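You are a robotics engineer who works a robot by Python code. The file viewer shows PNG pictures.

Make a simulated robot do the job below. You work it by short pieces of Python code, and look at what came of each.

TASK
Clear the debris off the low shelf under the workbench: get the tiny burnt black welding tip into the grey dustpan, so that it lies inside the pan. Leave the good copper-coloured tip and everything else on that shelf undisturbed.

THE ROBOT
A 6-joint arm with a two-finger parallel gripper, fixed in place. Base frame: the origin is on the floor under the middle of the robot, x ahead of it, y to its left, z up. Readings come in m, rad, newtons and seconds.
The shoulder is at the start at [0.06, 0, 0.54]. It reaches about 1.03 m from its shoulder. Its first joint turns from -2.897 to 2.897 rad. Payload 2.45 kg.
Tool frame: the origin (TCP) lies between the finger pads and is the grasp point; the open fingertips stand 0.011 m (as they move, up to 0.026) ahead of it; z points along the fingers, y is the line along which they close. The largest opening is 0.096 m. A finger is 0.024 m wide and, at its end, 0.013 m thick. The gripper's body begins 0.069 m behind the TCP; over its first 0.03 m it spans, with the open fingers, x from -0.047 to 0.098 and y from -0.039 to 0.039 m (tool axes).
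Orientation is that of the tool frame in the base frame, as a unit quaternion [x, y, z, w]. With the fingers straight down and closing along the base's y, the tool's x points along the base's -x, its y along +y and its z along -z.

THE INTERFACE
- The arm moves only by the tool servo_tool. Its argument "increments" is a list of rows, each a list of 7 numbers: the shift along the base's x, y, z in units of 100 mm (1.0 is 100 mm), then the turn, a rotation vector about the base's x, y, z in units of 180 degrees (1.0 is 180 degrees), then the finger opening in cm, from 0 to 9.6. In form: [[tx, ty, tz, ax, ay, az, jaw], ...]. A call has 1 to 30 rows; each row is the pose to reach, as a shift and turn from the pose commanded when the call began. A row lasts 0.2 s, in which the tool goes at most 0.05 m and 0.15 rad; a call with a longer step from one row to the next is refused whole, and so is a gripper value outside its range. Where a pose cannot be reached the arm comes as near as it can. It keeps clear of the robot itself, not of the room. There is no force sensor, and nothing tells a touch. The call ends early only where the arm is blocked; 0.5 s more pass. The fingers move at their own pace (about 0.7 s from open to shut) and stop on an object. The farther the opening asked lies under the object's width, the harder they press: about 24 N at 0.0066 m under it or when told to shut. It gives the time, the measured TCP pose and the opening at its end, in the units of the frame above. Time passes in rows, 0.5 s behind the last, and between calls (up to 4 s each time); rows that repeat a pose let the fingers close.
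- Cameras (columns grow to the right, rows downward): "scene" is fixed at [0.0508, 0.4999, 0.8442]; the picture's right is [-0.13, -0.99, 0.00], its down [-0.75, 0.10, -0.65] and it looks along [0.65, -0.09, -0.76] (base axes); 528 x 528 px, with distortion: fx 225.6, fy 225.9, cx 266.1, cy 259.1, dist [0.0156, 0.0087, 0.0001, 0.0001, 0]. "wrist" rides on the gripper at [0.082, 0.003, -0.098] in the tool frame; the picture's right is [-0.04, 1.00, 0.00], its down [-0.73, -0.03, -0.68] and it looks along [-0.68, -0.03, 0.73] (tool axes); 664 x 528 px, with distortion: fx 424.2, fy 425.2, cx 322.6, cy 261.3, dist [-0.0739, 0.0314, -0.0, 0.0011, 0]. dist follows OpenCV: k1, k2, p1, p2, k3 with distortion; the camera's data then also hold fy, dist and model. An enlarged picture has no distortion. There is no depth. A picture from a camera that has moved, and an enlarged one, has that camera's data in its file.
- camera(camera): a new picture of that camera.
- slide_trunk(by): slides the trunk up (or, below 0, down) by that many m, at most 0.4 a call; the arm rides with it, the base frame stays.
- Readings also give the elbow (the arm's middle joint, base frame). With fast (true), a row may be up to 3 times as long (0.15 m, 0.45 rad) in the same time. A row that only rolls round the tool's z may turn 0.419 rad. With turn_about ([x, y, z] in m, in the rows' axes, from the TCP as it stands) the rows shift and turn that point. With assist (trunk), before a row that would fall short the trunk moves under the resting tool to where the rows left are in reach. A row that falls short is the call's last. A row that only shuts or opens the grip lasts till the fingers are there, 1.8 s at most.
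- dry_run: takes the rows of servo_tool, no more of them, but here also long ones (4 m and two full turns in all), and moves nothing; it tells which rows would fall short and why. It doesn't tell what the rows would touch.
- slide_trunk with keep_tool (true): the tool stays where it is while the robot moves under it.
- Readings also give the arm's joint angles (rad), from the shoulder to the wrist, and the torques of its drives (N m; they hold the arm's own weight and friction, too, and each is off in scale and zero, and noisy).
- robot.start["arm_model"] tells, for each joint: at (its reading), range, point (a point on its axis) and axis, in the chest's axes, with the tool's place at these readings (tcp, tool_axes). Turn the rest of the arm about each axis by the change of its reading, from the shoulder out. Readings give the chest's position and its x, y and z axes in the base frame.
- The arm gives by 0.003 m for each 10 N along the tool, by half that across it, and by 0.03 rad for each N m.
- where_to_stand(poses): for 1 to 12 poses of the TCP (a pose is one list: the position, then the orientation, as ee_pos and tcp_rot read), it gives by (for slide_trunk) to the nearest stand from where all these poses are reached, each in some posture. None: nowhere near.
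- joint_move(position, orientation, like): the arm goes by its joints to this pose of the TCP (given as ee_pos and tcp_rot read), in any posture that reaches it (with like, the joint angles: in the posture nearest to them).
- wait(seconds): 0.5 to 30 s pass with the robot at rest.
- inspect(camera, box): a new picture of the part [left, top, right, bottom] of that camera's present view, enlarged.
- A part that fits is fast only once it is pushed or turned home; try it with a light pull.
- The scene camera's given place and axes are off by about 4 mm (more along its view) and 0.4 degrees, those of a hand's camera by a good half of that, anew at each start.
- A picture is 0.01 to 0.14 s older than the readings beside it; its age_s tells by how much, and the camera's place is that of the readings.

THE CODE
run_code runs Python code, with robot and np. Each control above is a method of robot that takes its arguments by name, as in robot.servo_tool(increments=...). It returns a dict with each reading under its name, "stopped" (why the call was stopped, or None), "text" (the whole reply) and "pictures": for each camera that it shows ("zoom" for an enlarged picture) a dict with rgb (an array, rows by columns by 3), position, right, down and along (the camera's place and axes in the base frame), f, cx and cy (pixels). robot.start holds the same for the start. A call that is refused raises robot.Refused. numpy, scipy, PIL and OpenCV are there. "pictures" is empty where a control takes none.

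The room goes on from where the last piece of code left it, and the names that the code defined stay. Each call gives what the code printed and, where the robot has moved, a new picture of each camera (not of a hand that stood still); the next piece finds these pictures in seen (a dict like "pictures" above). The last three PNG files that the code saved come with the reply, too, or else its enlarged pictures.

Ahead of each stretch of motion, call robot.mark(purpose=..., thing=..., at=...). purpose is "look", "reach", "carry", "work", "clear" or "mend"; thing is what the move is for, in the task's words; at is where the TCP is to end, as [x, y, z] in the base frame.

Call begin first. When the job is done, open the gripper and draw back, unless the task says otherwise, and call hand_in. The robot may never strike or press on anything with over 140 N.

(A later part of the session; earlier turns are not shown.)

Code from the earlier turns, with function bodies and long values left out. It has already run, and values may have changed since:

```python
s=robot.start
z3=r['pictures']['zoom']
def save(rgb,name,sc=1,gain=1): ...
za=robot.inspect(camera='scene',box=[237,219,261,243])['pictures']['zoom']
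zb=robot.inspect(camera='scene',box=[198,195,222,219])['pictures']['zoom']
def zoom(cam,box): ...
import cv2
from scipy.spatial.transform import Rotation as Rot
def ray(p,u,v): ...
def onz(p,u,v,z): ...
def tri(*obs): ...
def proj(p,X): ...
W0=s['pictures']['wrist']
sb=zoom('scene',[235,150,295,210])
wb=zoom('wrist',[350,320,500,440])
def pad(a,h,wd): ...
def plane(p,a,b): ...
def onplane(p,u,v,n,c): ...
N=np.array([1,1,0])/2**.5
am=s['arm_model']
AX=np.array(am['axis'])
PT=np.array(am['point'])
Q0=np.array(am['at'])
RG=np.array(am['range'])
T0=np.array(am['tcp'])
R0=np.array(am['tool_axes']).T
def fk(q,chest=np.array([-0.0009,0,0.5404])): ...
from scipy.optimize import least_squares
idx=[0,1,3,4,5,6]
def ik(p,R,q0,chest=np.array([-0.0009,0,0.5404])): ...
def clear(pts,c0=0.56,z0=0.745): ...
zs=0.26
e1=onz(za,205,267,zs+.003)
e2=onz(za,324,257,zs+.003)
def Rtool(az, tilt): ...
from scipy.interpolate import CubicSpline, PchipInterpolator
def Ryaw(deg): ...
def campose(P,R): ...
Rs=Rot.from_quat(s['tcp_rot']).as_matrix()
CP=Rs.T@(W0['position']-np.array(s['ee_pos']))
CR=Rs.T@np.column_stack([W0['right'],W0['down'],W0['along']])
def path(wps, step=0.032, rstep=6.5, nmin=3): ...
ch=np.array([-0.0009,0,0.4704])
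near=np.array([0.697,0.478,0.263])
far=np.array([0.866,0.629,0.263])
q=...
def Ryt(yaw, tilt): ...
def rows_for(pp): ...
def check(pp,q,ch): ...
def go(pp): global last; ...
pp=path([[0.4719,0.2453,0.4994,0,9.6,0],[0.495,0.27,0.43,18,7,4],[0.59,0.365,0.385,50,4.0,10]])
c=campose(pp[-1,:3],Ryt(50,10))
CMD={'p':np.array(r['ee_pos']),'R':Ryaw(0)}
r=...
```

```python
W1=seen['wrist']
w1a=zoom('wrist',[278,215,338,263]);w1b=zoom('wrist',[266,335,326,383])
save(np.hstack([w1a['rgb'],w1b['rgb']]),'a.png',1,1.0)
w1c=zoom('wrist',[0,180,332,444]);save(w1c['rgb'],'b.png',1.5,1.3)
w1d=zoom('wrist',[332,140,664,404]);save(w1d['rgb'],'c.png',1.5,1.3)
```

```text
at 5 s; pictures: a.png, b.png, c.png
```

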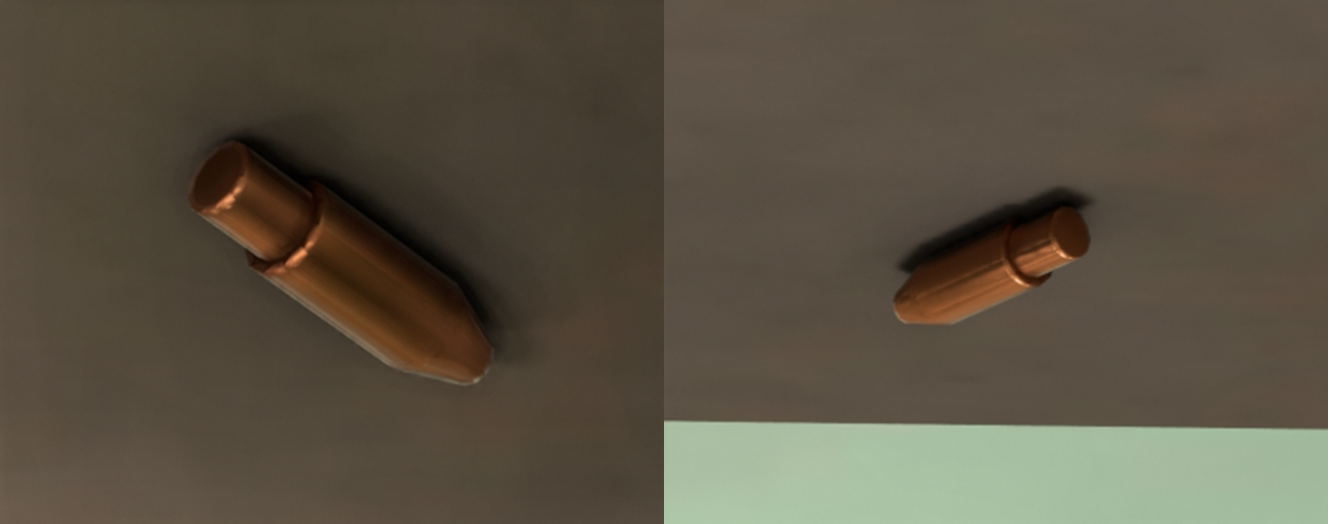

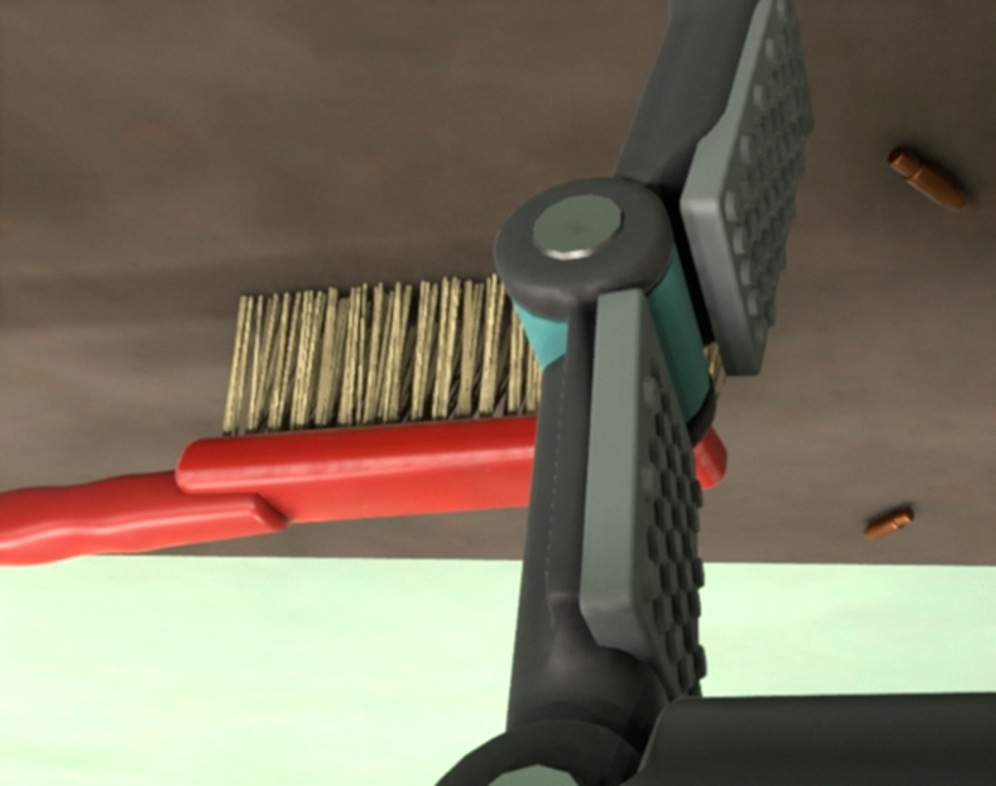

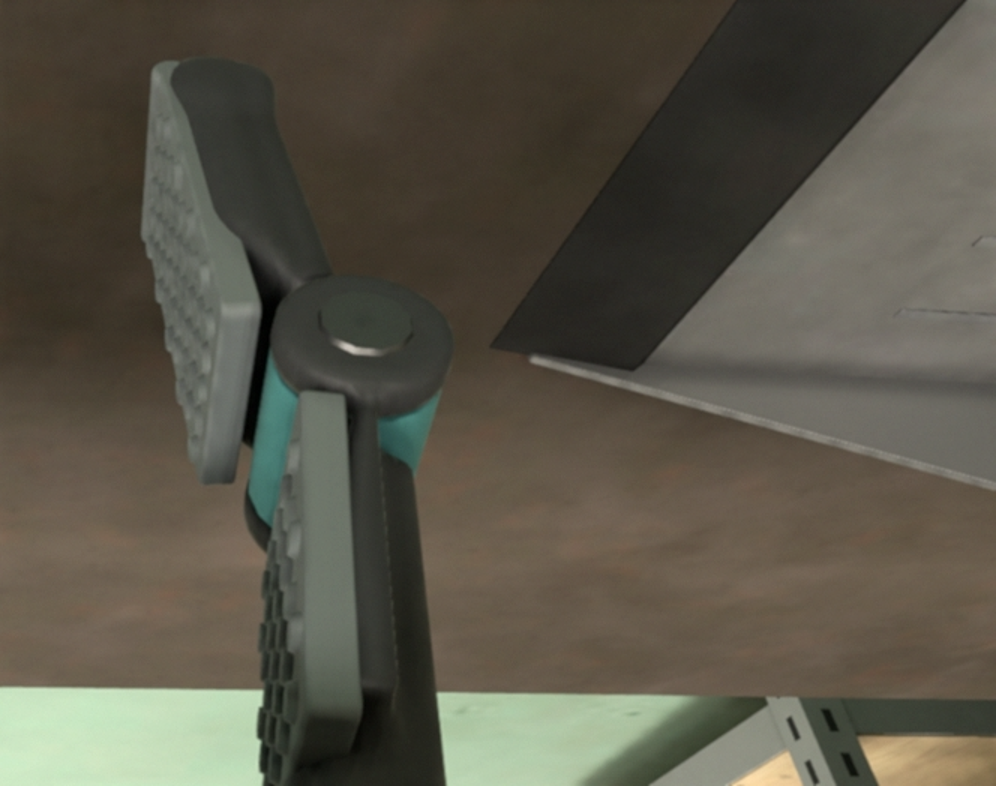

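```python
print('near butt',tri((za,324,257),(w1a,218,177)))
print('near nose',tri((za,206,267),(w1a,481,368)))
print('far butt',tri((zb,797-528,298),(w1b,1071-664,233)))
print('lip far',tri((z3,314,69),(w1d,491/1.5,347/1.5)))
print('brush step',tri((sb,248,324),(w1c,256/1.5,497/1.5),(wb,924-528,123)))
def ortho(p,z,x0=-0.3,x1=1.3,y0=-0.1,y1=1.5,res=0.0015):
    xs=np.arange(x0,x1,res);ys=np.arange(y1,y0,-res);X,Y=np.meshgrid(xs,ys)
    d=np.stack([X,Y,np.full_like(X,z)],-1)-p['position'];zz=d@p['along'];x=d@p['right']/zz;y=d@p['down']/zz
    r2=x*x+y*y;sc=1
    if 'dist' in p: sc=1+p['dist'][0]*r2+p['dist'][1]*r2*r2
    u=p['f']*x*sc+p['cx'];v=p.get('fy',p['f'])*y*sc+p['cy'];u[(zz<=0)|(r2>4)]=-9
    return cv2.remap(p['rgb'],u.astype(np.float32),v.astype(np.float32),cv2.INTER_LINEAR)
save(ortho(seen['scene'],0.255),'a.png',1,1.6)
save(ortho(W1,0.255),'b.png',1,1.6)
w1e=zoom('wrist',[0,0,664,528]);save(w1e['rgb'],'c.png',1.6,1.8)
```

```text
near butt (array([0.7049, 0.4631, 0.2508]), [0.003555510681199755, 0.0035555106811996097])
near nose (array([0.7056, 0.4916, 0.2507]), [0.0033711630906710886, 0.003371163090671299])
far butt (array([0.864 , 0.6305, 0.2494]), [0.004529886057732132, 0.004529886057732396])
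lip far (array([0.603 , 0.6081, 0.2466]), [0.0034358698487123537, 0.0034358698487121516])
brush step (array([0.905 , 0.3978, 0.3083]), [0.006738792788626532, 0.0034326963666693145, 0.003502038036082553])
at 5 s; pictures: a.png, b.png, c.png
```

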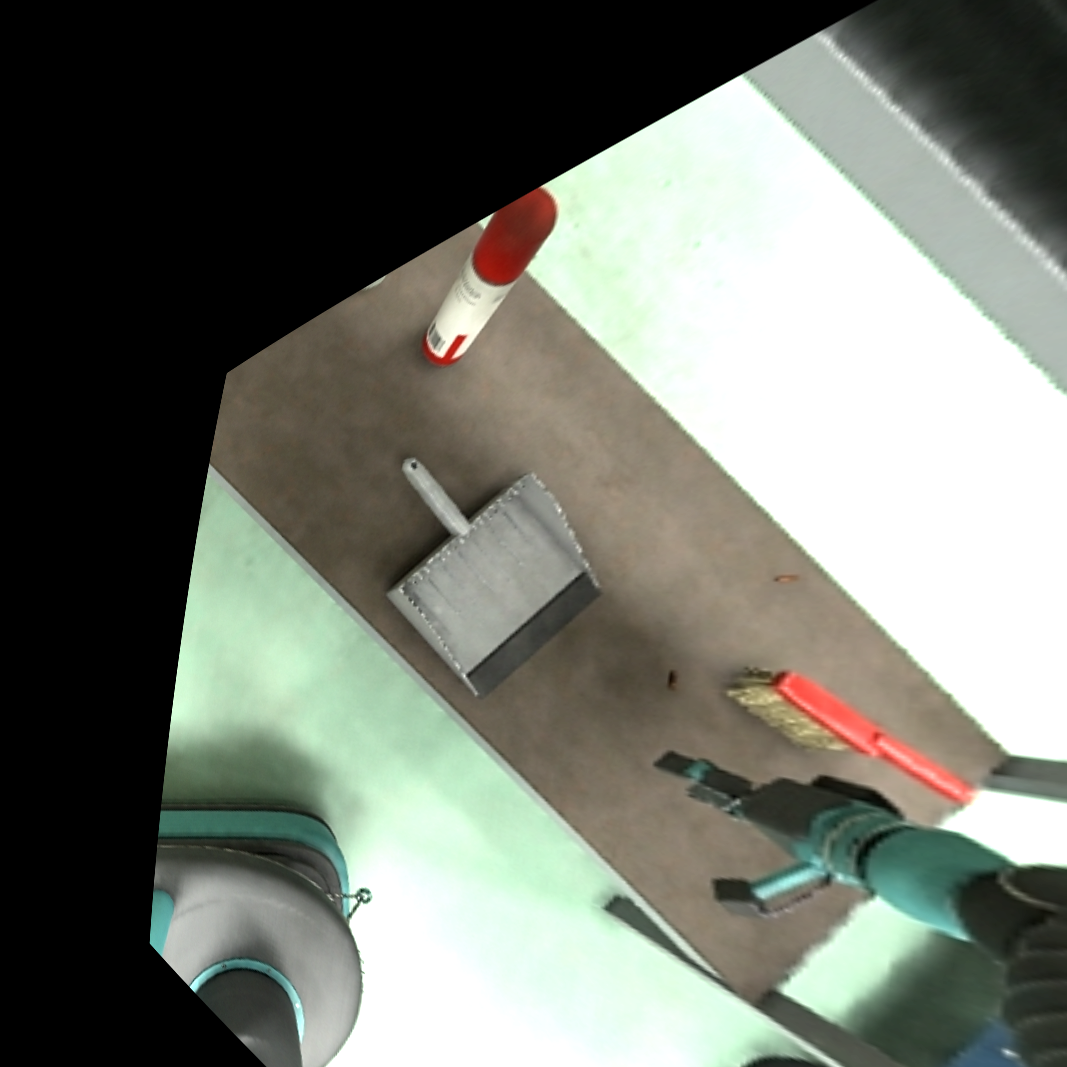

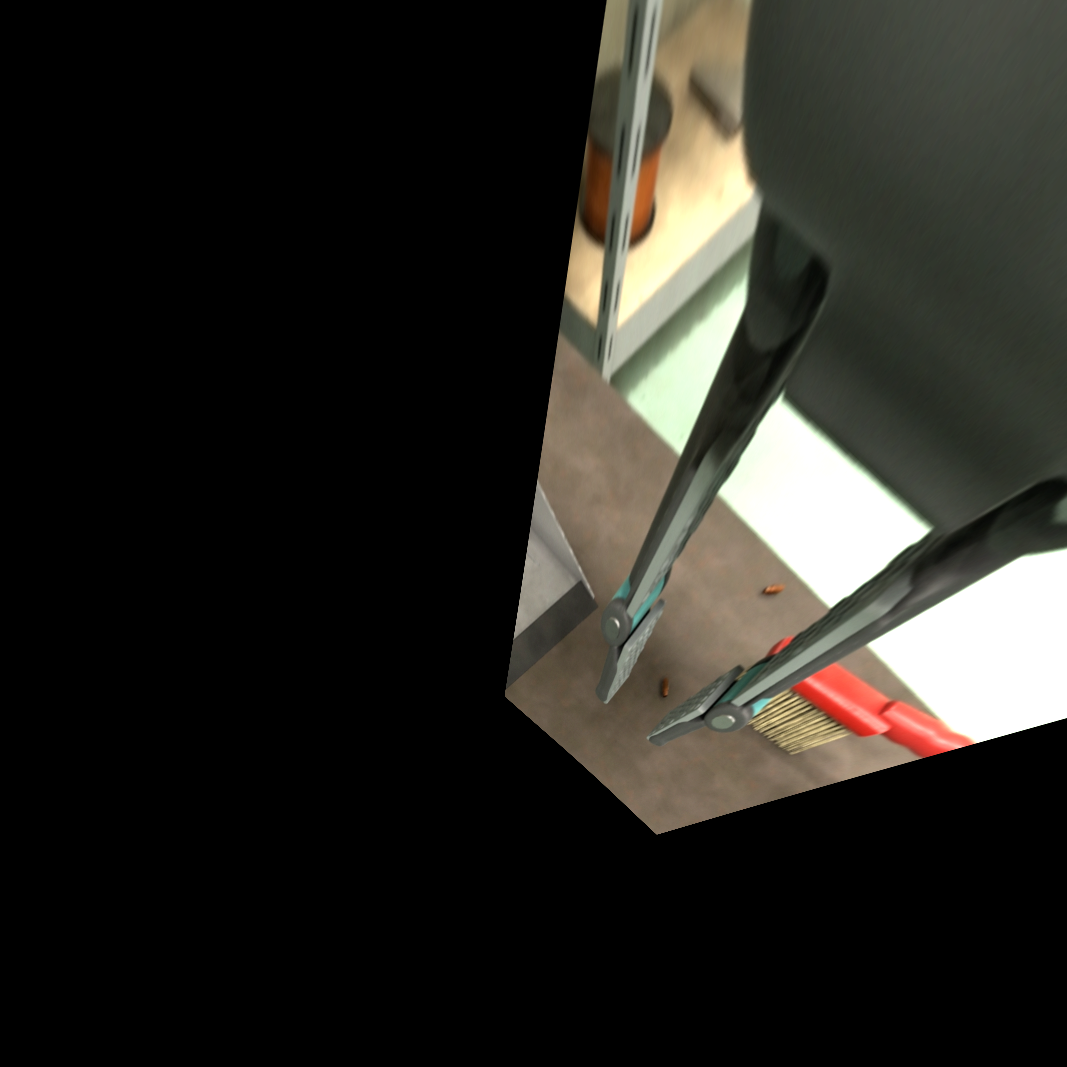

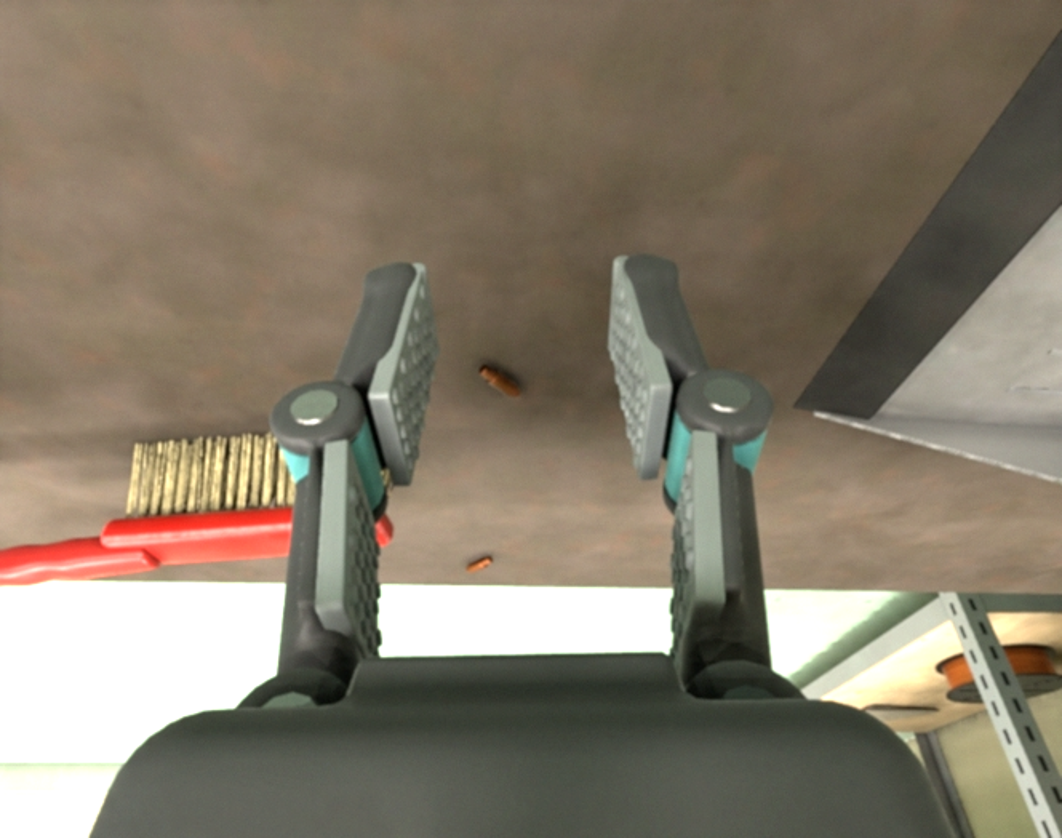

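```python
R1=dict(last)
ch=np.array(last['chest position'])
pp=path([CMD['w'],[0.66,0.432,0.36,75,2.8,8],[0.704,0.471,0.32,89.5,2.2,6]])
check(pp,np.array(last['joint angles']),ch)
check(np.array([[0.705,0.475,0.2735,89.5,2,6],[0.705,0.475,0.2735,89.5,2,4]]),np.array(last['joint angles']),ch)
print(robot.dry_run(increments=rows_for(pp))['text'])
```

```text
[ 0.599  0.374  0.384 53.317  3.829  9.835] [-0.59  0.64  0.    1.52  0.08  0.82 -0.39] 0.0 0.083
[ 0.612  0.386  0.382 58.023  3.593  9.535] [-0.59  0.68  0.    1.45  0.09  0.86 -0.48] 0.0 0.081
[ 0.627  0.402  0.376 63.655  3.32   9.091] [-0.59  0.75  0.    1.34  0.1   0.92 -0.57] 0.0 0.082
[ 0.645  0.418  0.368 69.75   3.036  8.53 ] [-0.59  0.82  0.    1.22  0.1   0.98 -0.68] 0.0 0.088
[ 0.662  0.434  0.359 75.845  2.763  7.91 ] [-0.6   0.91  0.    1.08  0.11  1.06 -0.77] 0.0 0.1
[ 0.679  0.449  0.346 81.477  2.523  7.209] [-0.6   1.    0.    0.92  0.1   1.13 -0.86] 0.0 0.12
[ 0.694  0.462  0.331 86.183  2.331  6.52 ] [-0.6   1.1   0.    0.76  0.1   1.21 -0.93] 0.0 0.145
[ 0.704  0.471  0.32  89.5    2.2    6.   ] [-0.61  1.19  0.    0.6   0.09  1.29 -0.98] 0.0 0.172
[ 0.705  0.475  0.274 89.5    2.     6.   ] [-0.61  1.26  0.    0.6   0.09  1.23 -0.98] 0.0 0.201
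[ 0.705  0.475  0.274 89.5    2.     4.   ] [-0.62  1.29  0.    0.53  0.06  1.28 -0.96] 0.0 0.209
every row is in reach
at 5 s; pictures: scene, wrist
```

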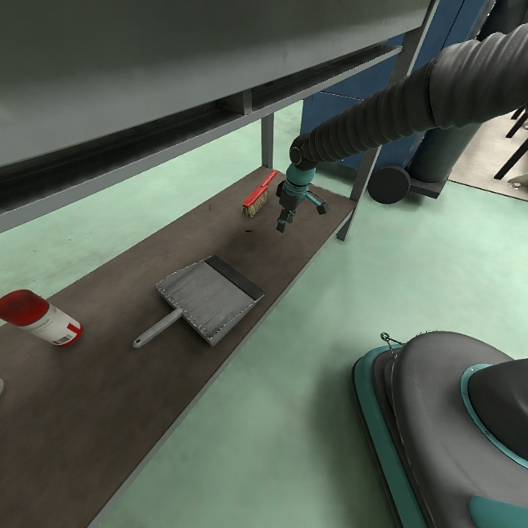

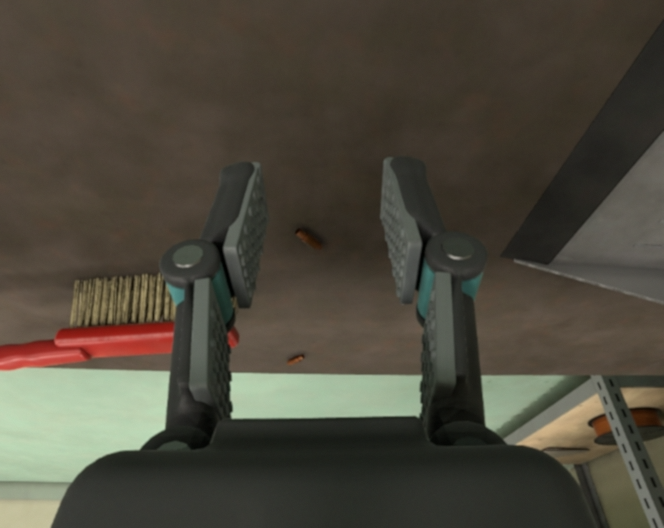

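```python
robot.mark(purpose='reach',thing='burnt black welding tip',at=[0.705,0.475,0.274])
r=go(pp);R2=dict(r)
W2=robot.camera(camera='wrist')['pictures']['wrist']
u,v=proj(W2,[0.705,0.477,0.2505]);print(u,v)
w2a=zoom('wrist',[int(u-60),int(v-48),int(u+60),int(v+48)])
w2b=zoom('wrist',[230,130,420,330])
s2=zoom('scene',[215,175,295,255])
save(w2a['rgb'],'a.png',1.5,1.3);save(w2b['rgb'],'b.png',1.6,1.4);save(s2['rgb'],'c.png',1.6,1.5)
```

```text
clock: 7.4
ee_pos: [0.7043, 0.4692, 0.3197]
tcp_rot: [-0.703, 0.71, 0.036, 0.037]
opening: 0.0216
joint angles: [-0.606, 1.182, 0.0, 0.623, 0.089, 1.276, -0.977]
joint torques: [2.17, -38.15, -1.49, -15.63, -0.15, -0.05, -0.01]
elbow: [0.3866, 0.227, 0.5918]
joints allow a turn about the tool's z of: [3.84, -1.92]
trunk travel left (down, up): [-0.005, 0.145]
chest position: [-0.0005, -0.0003, 0.4713]
chest axes: [[1.0, 0.0, -0.0001], [0.0, 1.0, -0.0003], [0.0001, 0.0003, 1.0]]
323.67902011291403 139.85803125704632
at 7 s; pictures: scene, wrist, a.png, b.png, c.png
```

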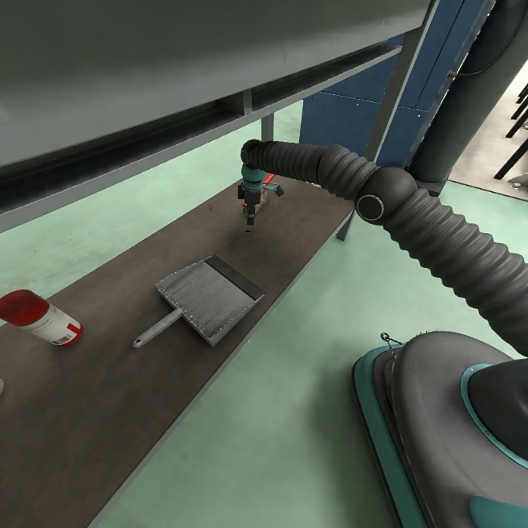

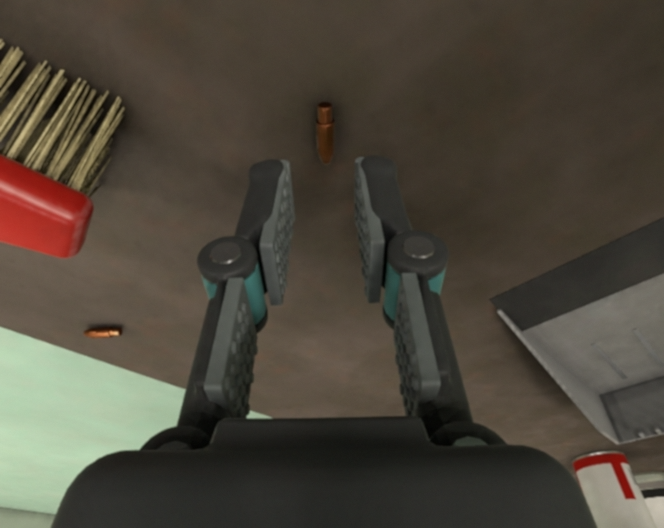

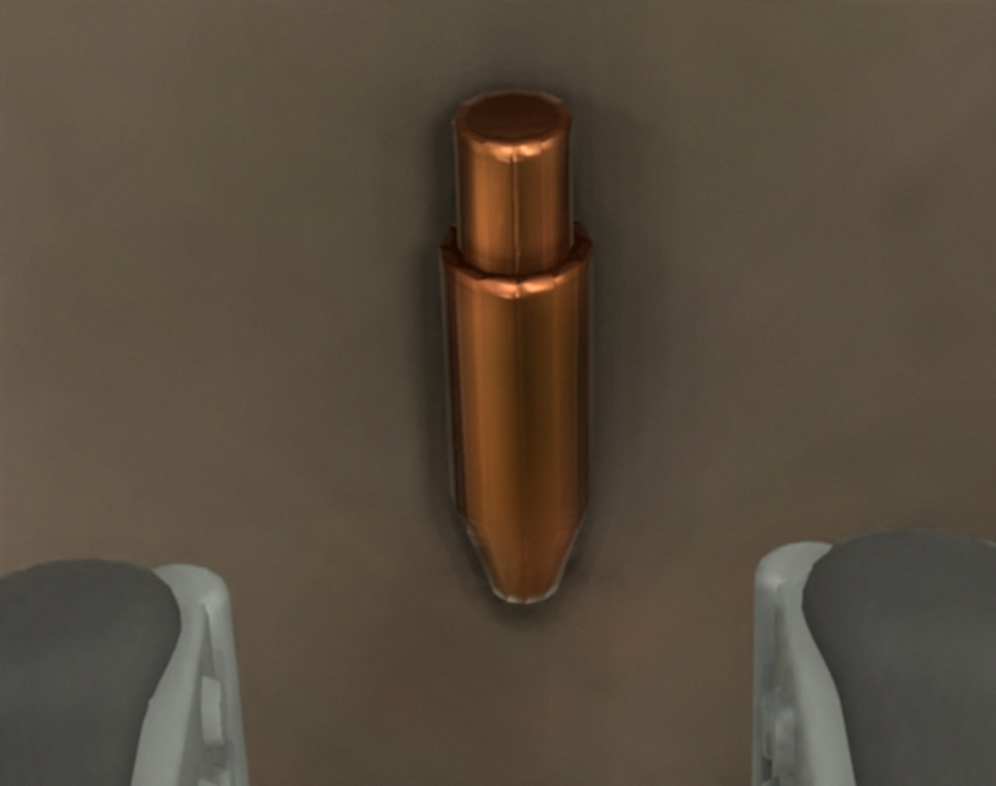

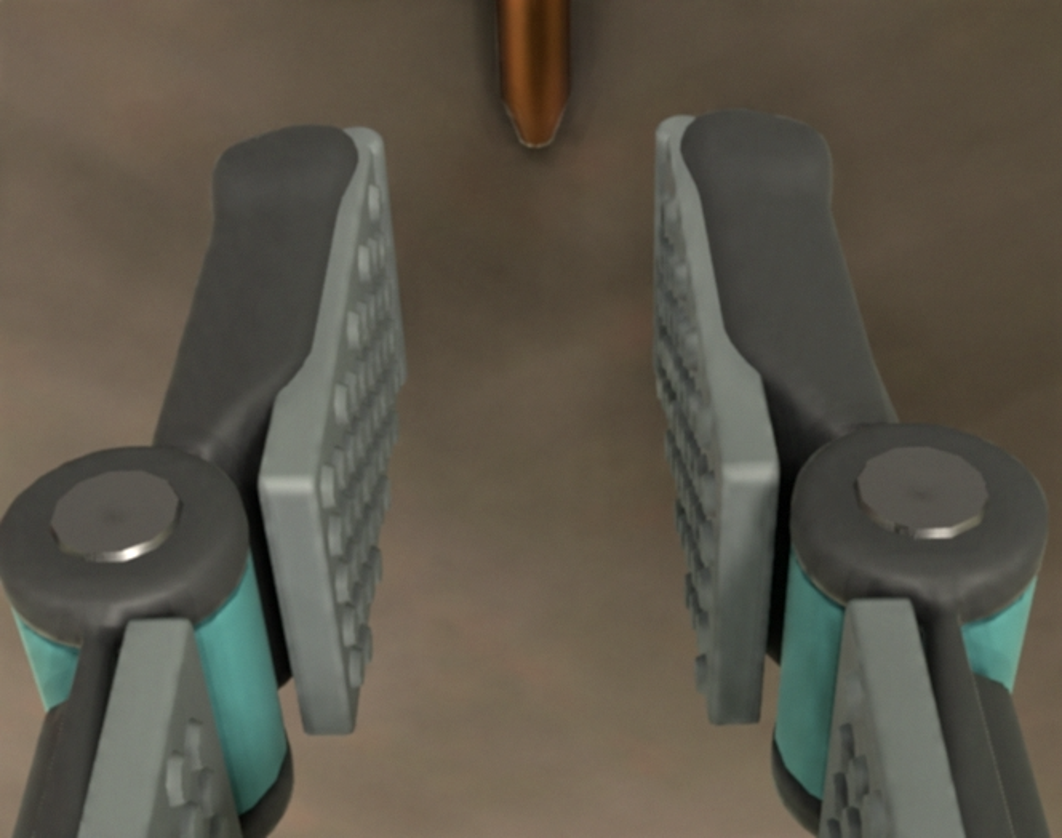

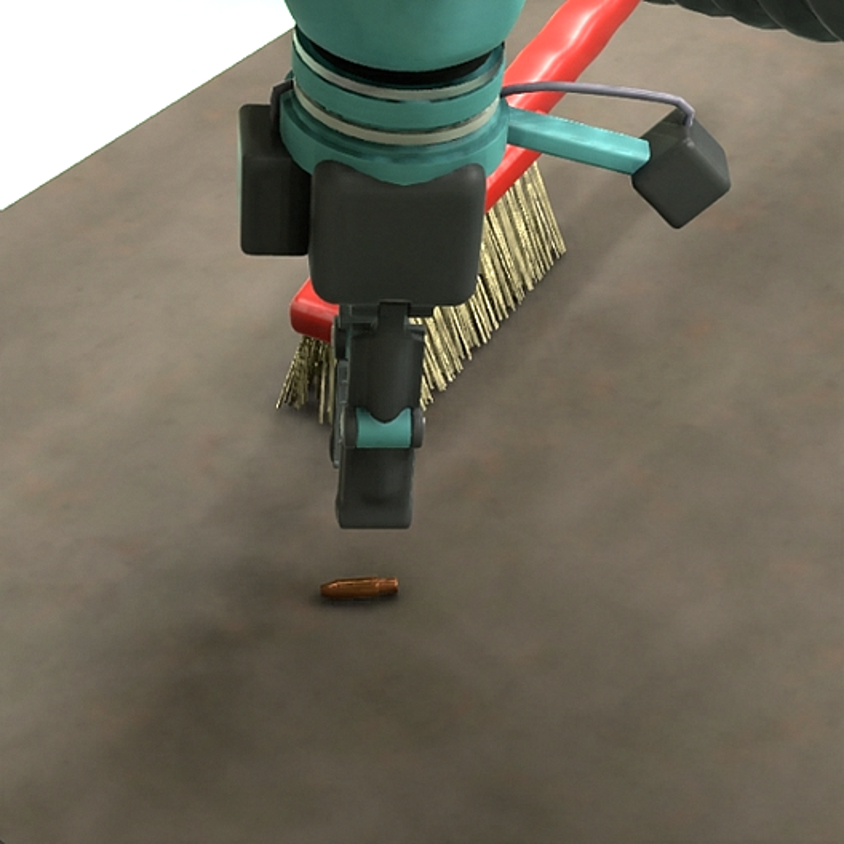

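```python
w2f=zoom('wrist',[70,305,135,357]);w2n=zoom('wrist',[275,93,375,173])
save(np.hstack([w2n['rgb'][:520],w2f['rgb'][:520]]),'a.png',1,1.0)
w2c=zoom('wrist',[0,0,280,420]);save(w2c['rgb'],'b.png',1.8,1.4);print(w2c['rgb'].shape)
w2d=zoom('wrist',[400,190,664,528]);save(w2d['rgb'],'c.png',1.8,1.4)
```

```text
(524, 664, 3)
at 7 s; pictures: a.png, b.png, c.png
```

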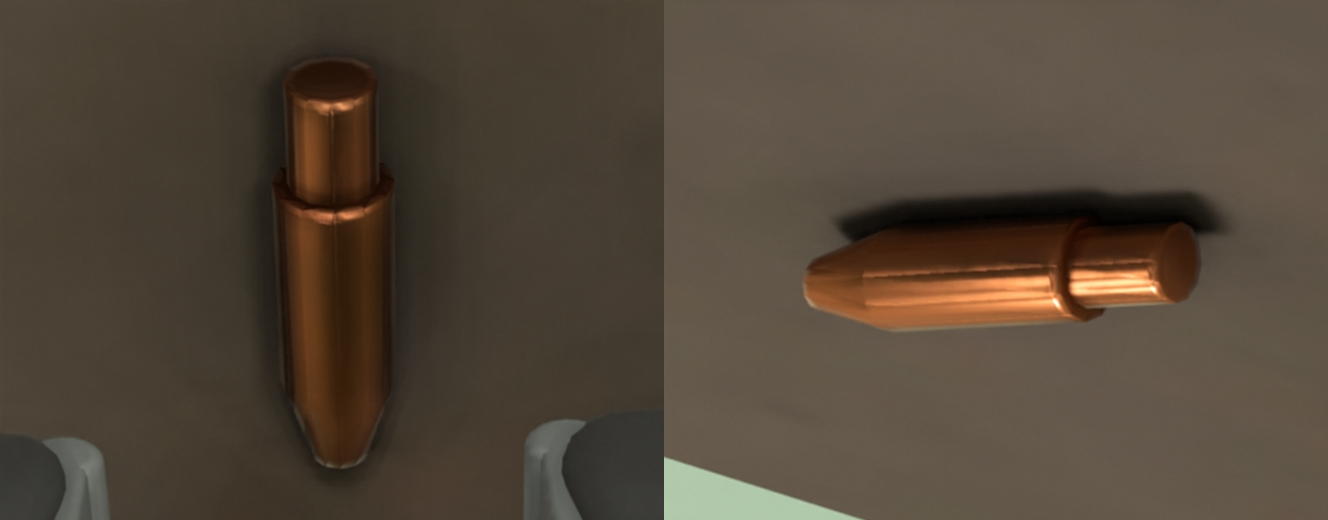

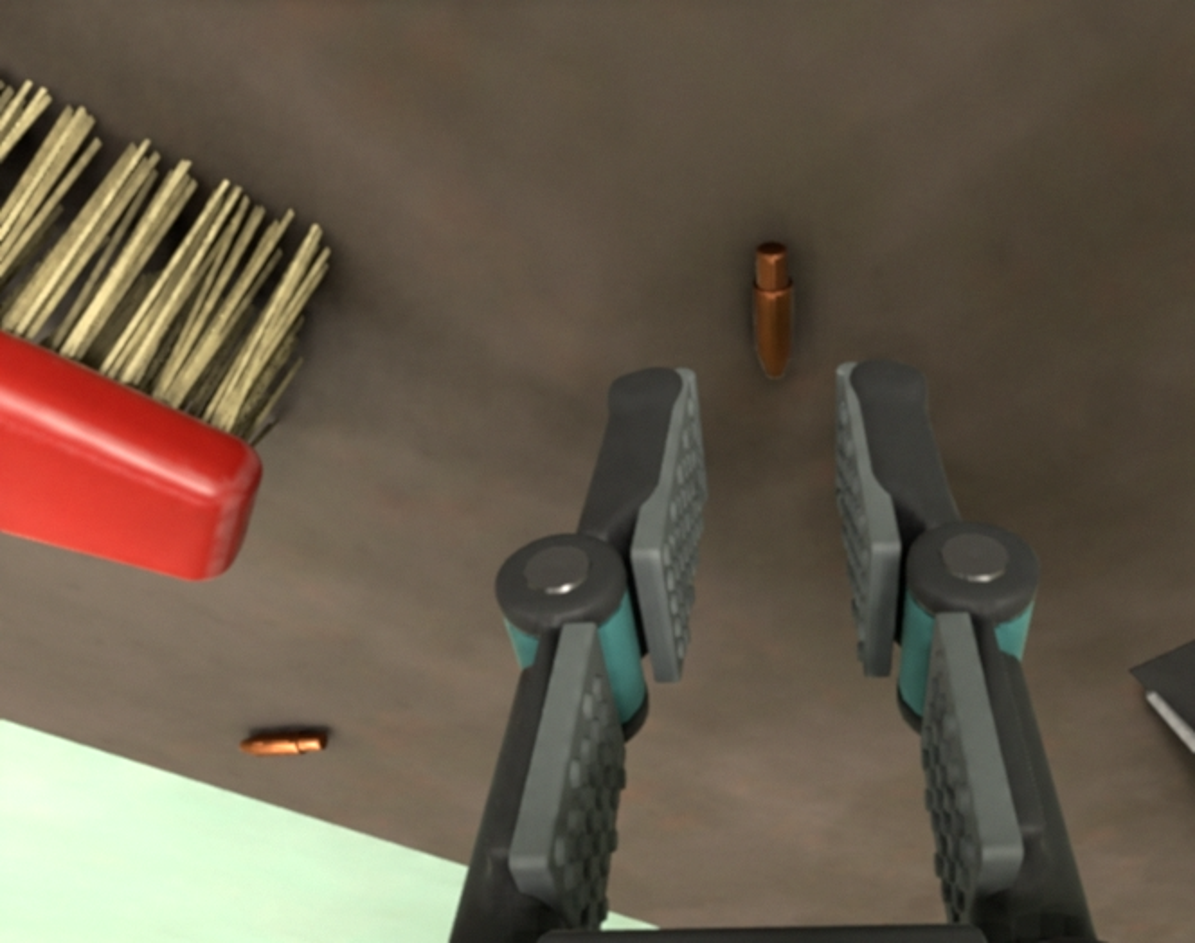

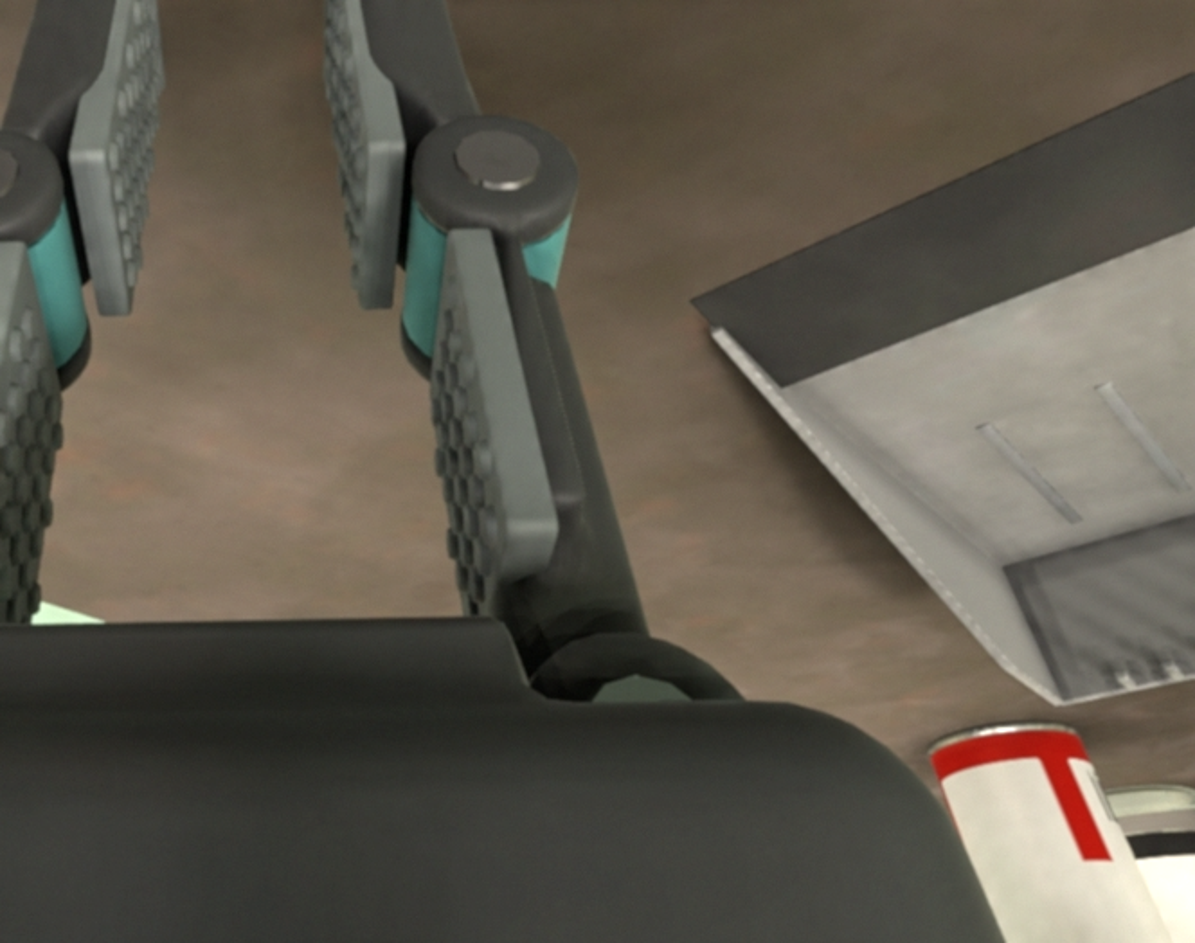

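```python
b2=(w2a,513/1.5,116/1.5);n2=(w2a,524/1.5,585/1.5)
b1=(w1a,218,177);n1=(w1a,481,366)
print('butt W1W2',tri(b1,b2));print('nose W1W2',tri(n1,n2))
print('butt all',tri(b1,b2,(za,324,257)))
print('far butt W1W2',tri((w1b,1071-664,233),(w2f,1178-664,262)))
print('lip corner W1W2',tri((w1d,491/1.5,347/1.5),(w2d,691/1.8,300/1.8)))
# diameter
X=tri(b1,b2)[0];d=(X+[0,0.009,0]-w2a['position'])@w2a['along'];print('dia',(593-441)/1.5/w2a['f']*d,'stub',(572-453)/1.5/w2a['f']*((X-w2a['position'])@w2a['along']))
# fingers in tool frame
P2=np.array(R2['ee_pos']);Rm2=Rot.from_quat(R2['tcp_rot']).as_matrix()
def toolray(p,u,v,P,R):
    o,d=ray(p,u,v);return R.T@(o-P),R.T@d
def pair(pl,prr,P,R,gap):
    o,dl=toolray(*pl,P,R);_,dr=toolray(*prr,P,R)
    dl=dl/dl[2];dr=dr/dr[2];t=gap/(dr[1]-dl[1]);return o+dl*t,o+dr*t
for gap in (0.0216,0.0226,0.0236):
  print(gap)
  print(' tip near corner',pair((w2b,381/1.6,133/1.6),(w2b,657/1.6,123/1.6),P2,Rm2,gap))
  print(' tip far corner',pair((w2b,406/1.6,380/1.6),(w2b,653/1.6,370/1.6),P2,Rm2,gap))
  print(' pad top near',pair((w2b,314/1.6,486/1.6),(w2b,722/1.6,472/1.6),P2,Rm2,gap))
  print(' pad top far',pair((w2b,354/1.6,732/1.6),(w2b,709/1.6,722/1.6),P2,Rm2,gap))
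print('tip in tool',Rm2.T@(tri(b1,b2)[0]-P2),Rm2.T@(tri(n1,n2)[0]-P2))
```

```text
butt W1W2 (array([0.7038, 0.4631, 0.2468]), [0.0002619236632381322, 0.00026192366323813163])
nose W1W2 (array([0.7044, 0.4917, 0.2467]), [0.00031370743056546656, 0.00031370743056563673])
butt all (array([0.7042, 0.4622, 0.251 ]), [0.003024597989957074, 0.0015241212446107958, 0.004178147237248867])
far butt W1W2 (array([0.8615, 0.6311, 0.2456]), [3.380199618364553e-05, 3.380199618352315e-05])
lip corner W1W2 (array([0.6007, 0.6072, 0.2439]), [0.0001454328876668687, 0.0001454328876666952])
dia 0.007996119664649493 stub 0.006023964311990993
0.0216
 tip near corner (array([ 0.0145, -0.0114,  0.0257]), array([0.0145, 0.0102, 0.0257]))
 tip far corner (array([-0.0096, -0.0115,  0.0255]), array([-0.0094,  0.0101,  0.0255]))
 pad top near (array([ 0.0234, -0.011 , -0.027 ]), array([ 0.0235,  0.0106, -0.027 ]))
 pad top far (array([ 0.0032, -0.011 , -0.0266]), array([ 0.0033,  0.0106, -0.0266]))
0.0226
 tip near corner (array([ 0.0113, -0.012 ,  0.0314]), array([0.0113, 0.0106, 0.0314]))
 tip far corner (array([-0.014 , -0.0121,  0.0312]), array([-0.0137,  0.0105,  0.0312]))
 pad top near (array([ 0.0206, -0.0117, -0.0237]), array([ 0.0207,  0.0109, -0.0237]))
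 pad top far (array([-0.0005, -0.0117, -0.0233]), array([-0.0004,  0.0109, -0.0233]))
0.0236
 tip near corner (array([ 0.008 , -0.0127,  0.0371]), array([0.0081, 0.0109, 0.0371]))
 tip far corner (array([-0.0183, -0.0127,  0.0369]), array([-0.018 ,  0.0109,  0.0369]))
 pad top near (array([ 0.0177, -0.0123, -0.0204]), array([ 0.0179,  0.0113, -0.0204]))
 pad top far (array([-0.0043, -0.0123, -0.02  ]), array([-0.0042,  0.0113, -0.02  ]))
tip in tool [0.0136 0.0005 0.0718] [-0.0149  0.0001  0.075 ]
at 7 s; pictures: none, as the robot has not moved
```

```python
s2b=zoom('scene',[234,208,266,240]);save(s2b['rgb'],'a.png',2,1.7)
for yy in (-0.0108,0.0108,0.0108+0.010,0.0108+0.013):
  for xx in (-0.012,0.012):
    X=P2+Rm2@np.array([xx,yy,0.0256]);print(xx,yy,X,proj(s2b,X)*2)
for X in (tri(b1,b2)[0],tri(n1,n2)[0]): print(X,proj(s2b,X)*2,proj(s2b,X+[0,0,0.003])*2)
```

```text
-0.012 -0.0108 [0.7153 0.4837 0.2955] [422.5587 437.0743]
0.012 -0.0108 [0.715  0.4598 0.293 ] [628.0623 437.2131]
-0.012 0.0108 [0.6937 0.4839 0.2955] [435.4208 558.5768]
0.012 0.0108 [0.6934 0.46   0.293 ] [644.2998 558.1658]
-0.012 0.0208 [0.6837 0.484  0.2955] [441.5229 616.2202]
0.012 0.0208 [0.6834 0.4601 0.293 ] [652.0023 615.542 ]
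-0.012 0.0238 [0.6807 0.484  0.2955] [443.3722 633.6896]
0.012 0.0238 [0.6804 0.4601 0.293 ] [654.3366 632.9297]
[0.7038 0.4631 0.2468] [626.4506 798.1559] [625.3603 779.6406]
[0.7044 0.4917 0.2467] [389.1686 816.9902] [387.4591 798.4831]
at 7 s; pictures: a.png
```

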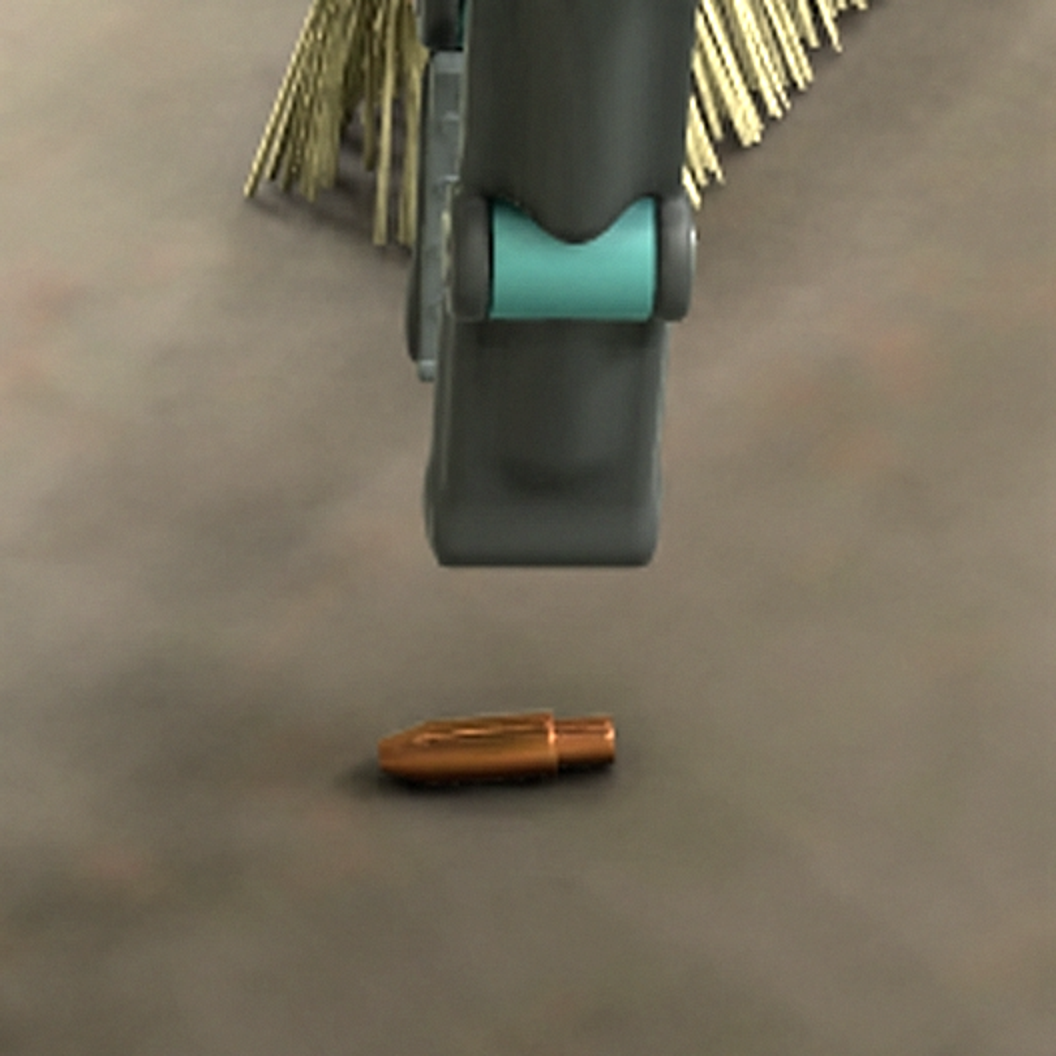

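```python
robot.mark(purpose='reach',thing='burnt black welding tip',at=[0.7034,0.4763,0.2702])
pp=path([CMD['w'],[0.7032,0.4775,0.2706,89.2,2.2,5]],step=0.012)
print(pp)
r=go(pp);R3=dict(r)
w3=zoom('wrist',[250,130,400,250]);s3=zoom('scene',[234,212,266,244])
save(w3['rgb'],'a.png',1.5,1.4);save(s3['rgb'],'b.png',2,1.7)
```

```text
[[ 0.7039  0.4718  0.3141 89.4639  2.2     5.8796]
 [ 0.7038  0.4729  0.3054 89.4111  2.2     5.7037]
 [ 0.7036  0.4742  0.2953 89.35    2.2     5.5   ]
 [ 0.7034  0.4756  0.2852 89.2889  2.2     5.2963]
 [ 0.7033  0.4767  0.2765 89.2361  2.2     5.1204]
 [ 0.7032  0.4775  0.2706 89.2     2.2     5.    ]]
clock: 9.0
ee_pos: [0.7032, 0.477, 0.2732]
tcp_rot: [-0.703, 0.71, 0.03, 0.031]
opening: 0.0227
joint angles: [-0.618, 1.265, 0.0, 0.574, 0.073, 1.253, -0.963]
joint torques: [2.68, -34.91, -1.37, -13.78, -0.33, -0.61, 0.02]
elbow: [0.3925, 0.2361, 0.5585]
joints allow a turn about the tool's z of: [3.84, -1.92]
trunk travel left (down, up): [-0.005, 0.145]
chest position: [-0.0005, -0.0004, 0.4715]
chest axes: [[1.0, 0.0, 0.0001], [0.0, 1.0, -0.0001], [-0.0001, 0.0001, 1.0]]
at 9 s; pictures: scene, wrist, a.png, b.png
```

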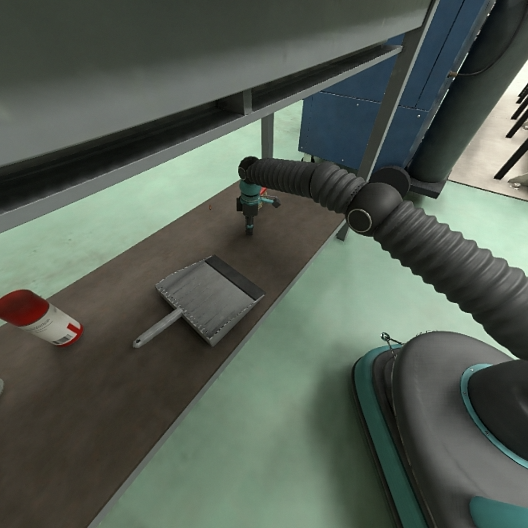

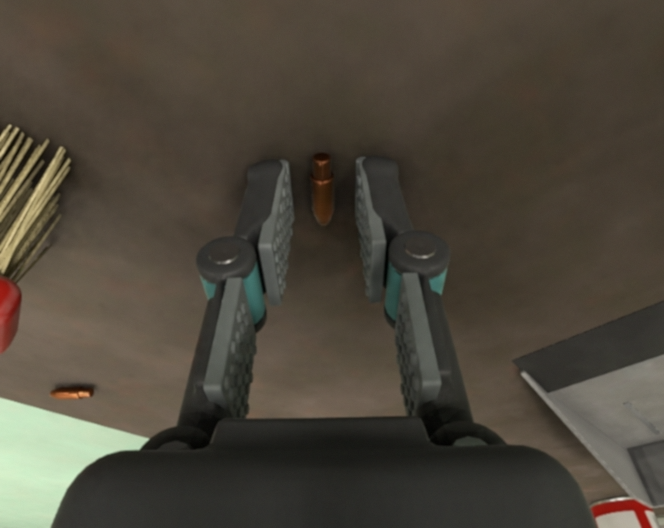

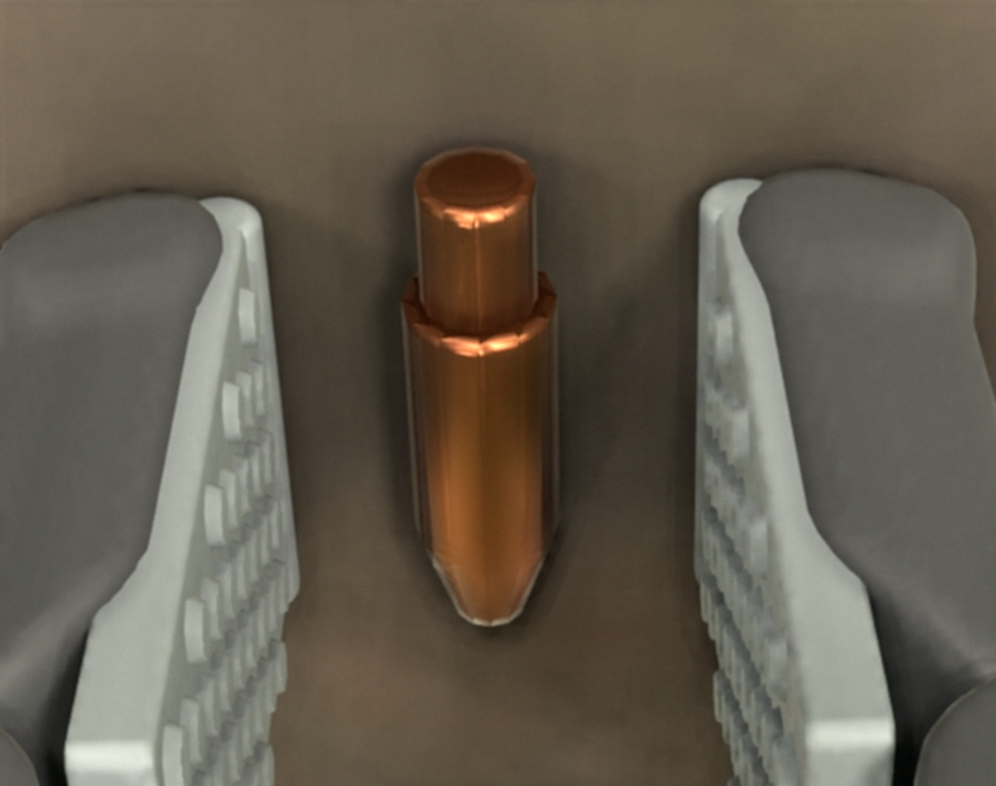

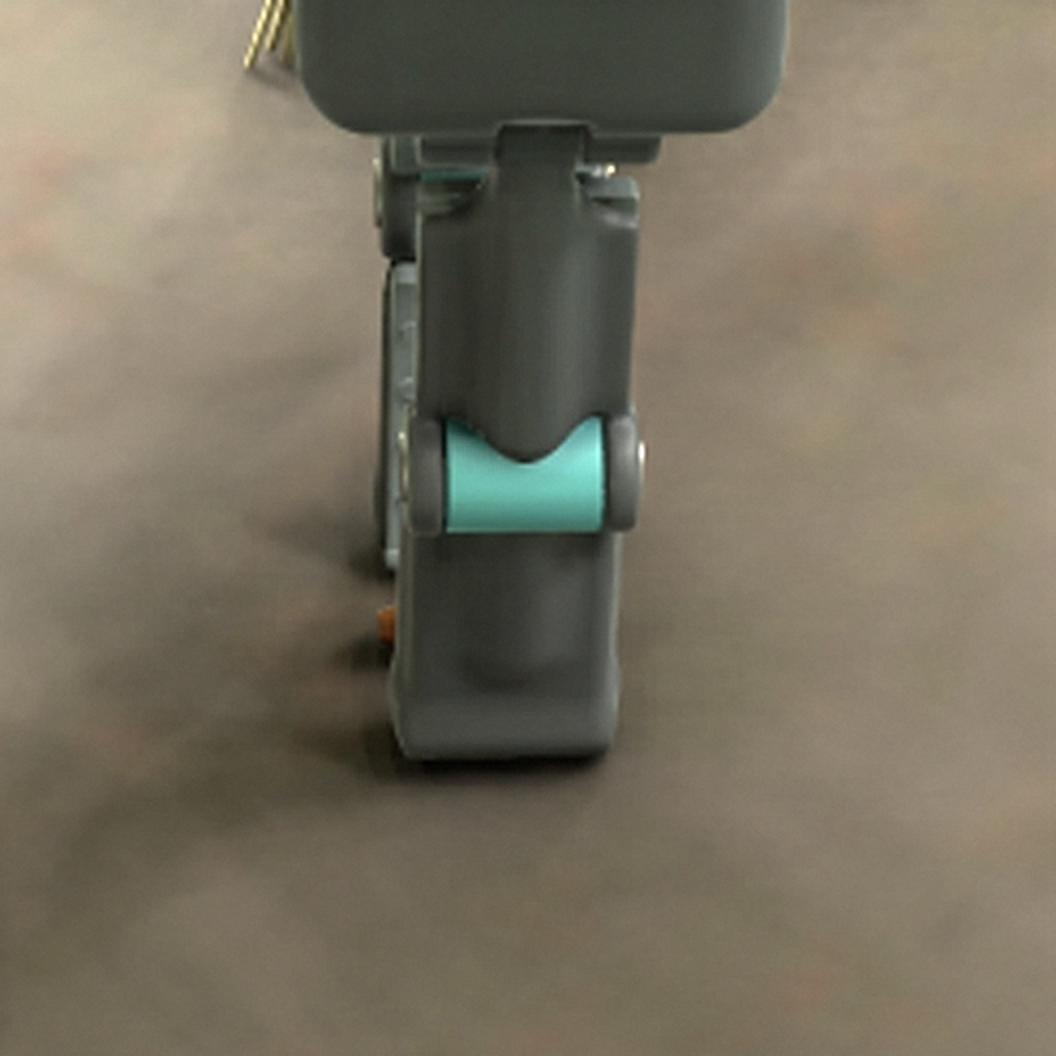

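```python
W3=seen['wrist']
w3p=zoom('wrist',[490,300,664,520])
robot.mark(purpose='reach',thing='burnt black welding tip',at=[0.7032,0.477,0.274])
pp=np.array([[0.7032,0.4778,0.2740,89.2,2.2,5],[0.7032,0.4778,0.2740,89.2,0,5],[0.7032,0.4778,0.2740,89.2,0,5]])
r=go(pp);R4=dict(r)
w4=zoom('wrist',[250,130,400,250])
save(w4['rgb'],'a.png',1.5,1.4);save(w3p['rgb'],'b.png',1.6,1.4)
zp=zoom('scene',[145,240,275,370]);save(zp['rgb'],'c.png',2,1.5)
```

```text
clock: 10.2
ee_pos: [0.7009, 0.4759, 0.2742]
tcp_rot: [-0.702, 0.711, 0.03, 0.03]
opening: 0.0076
joint angles: [-0.62, 1.264, 0.0, 0.578, 0.072, 1.253, -0.962]
joint torques: [1.93, -38.8, -1.35, -15.46, -0.08, 0.07, -0.03]
elbow: [0.3914, 0.2364, 0.561]
joints allow a turn about the tool's z of: [3.84, -1.92]
trunk travel left (down, up): [-0.005, 0.145]
chest position: [-0.0004, -0.0003, 0.4713]
chest axes: [[1.0, -0.0001, -0.0001], [0.0001, 1.0, -0.0003], [0.0001, 0.0003, 1.0]]
at 10 s; pictures: scene, wrist, a.png, b.png, c.png
```

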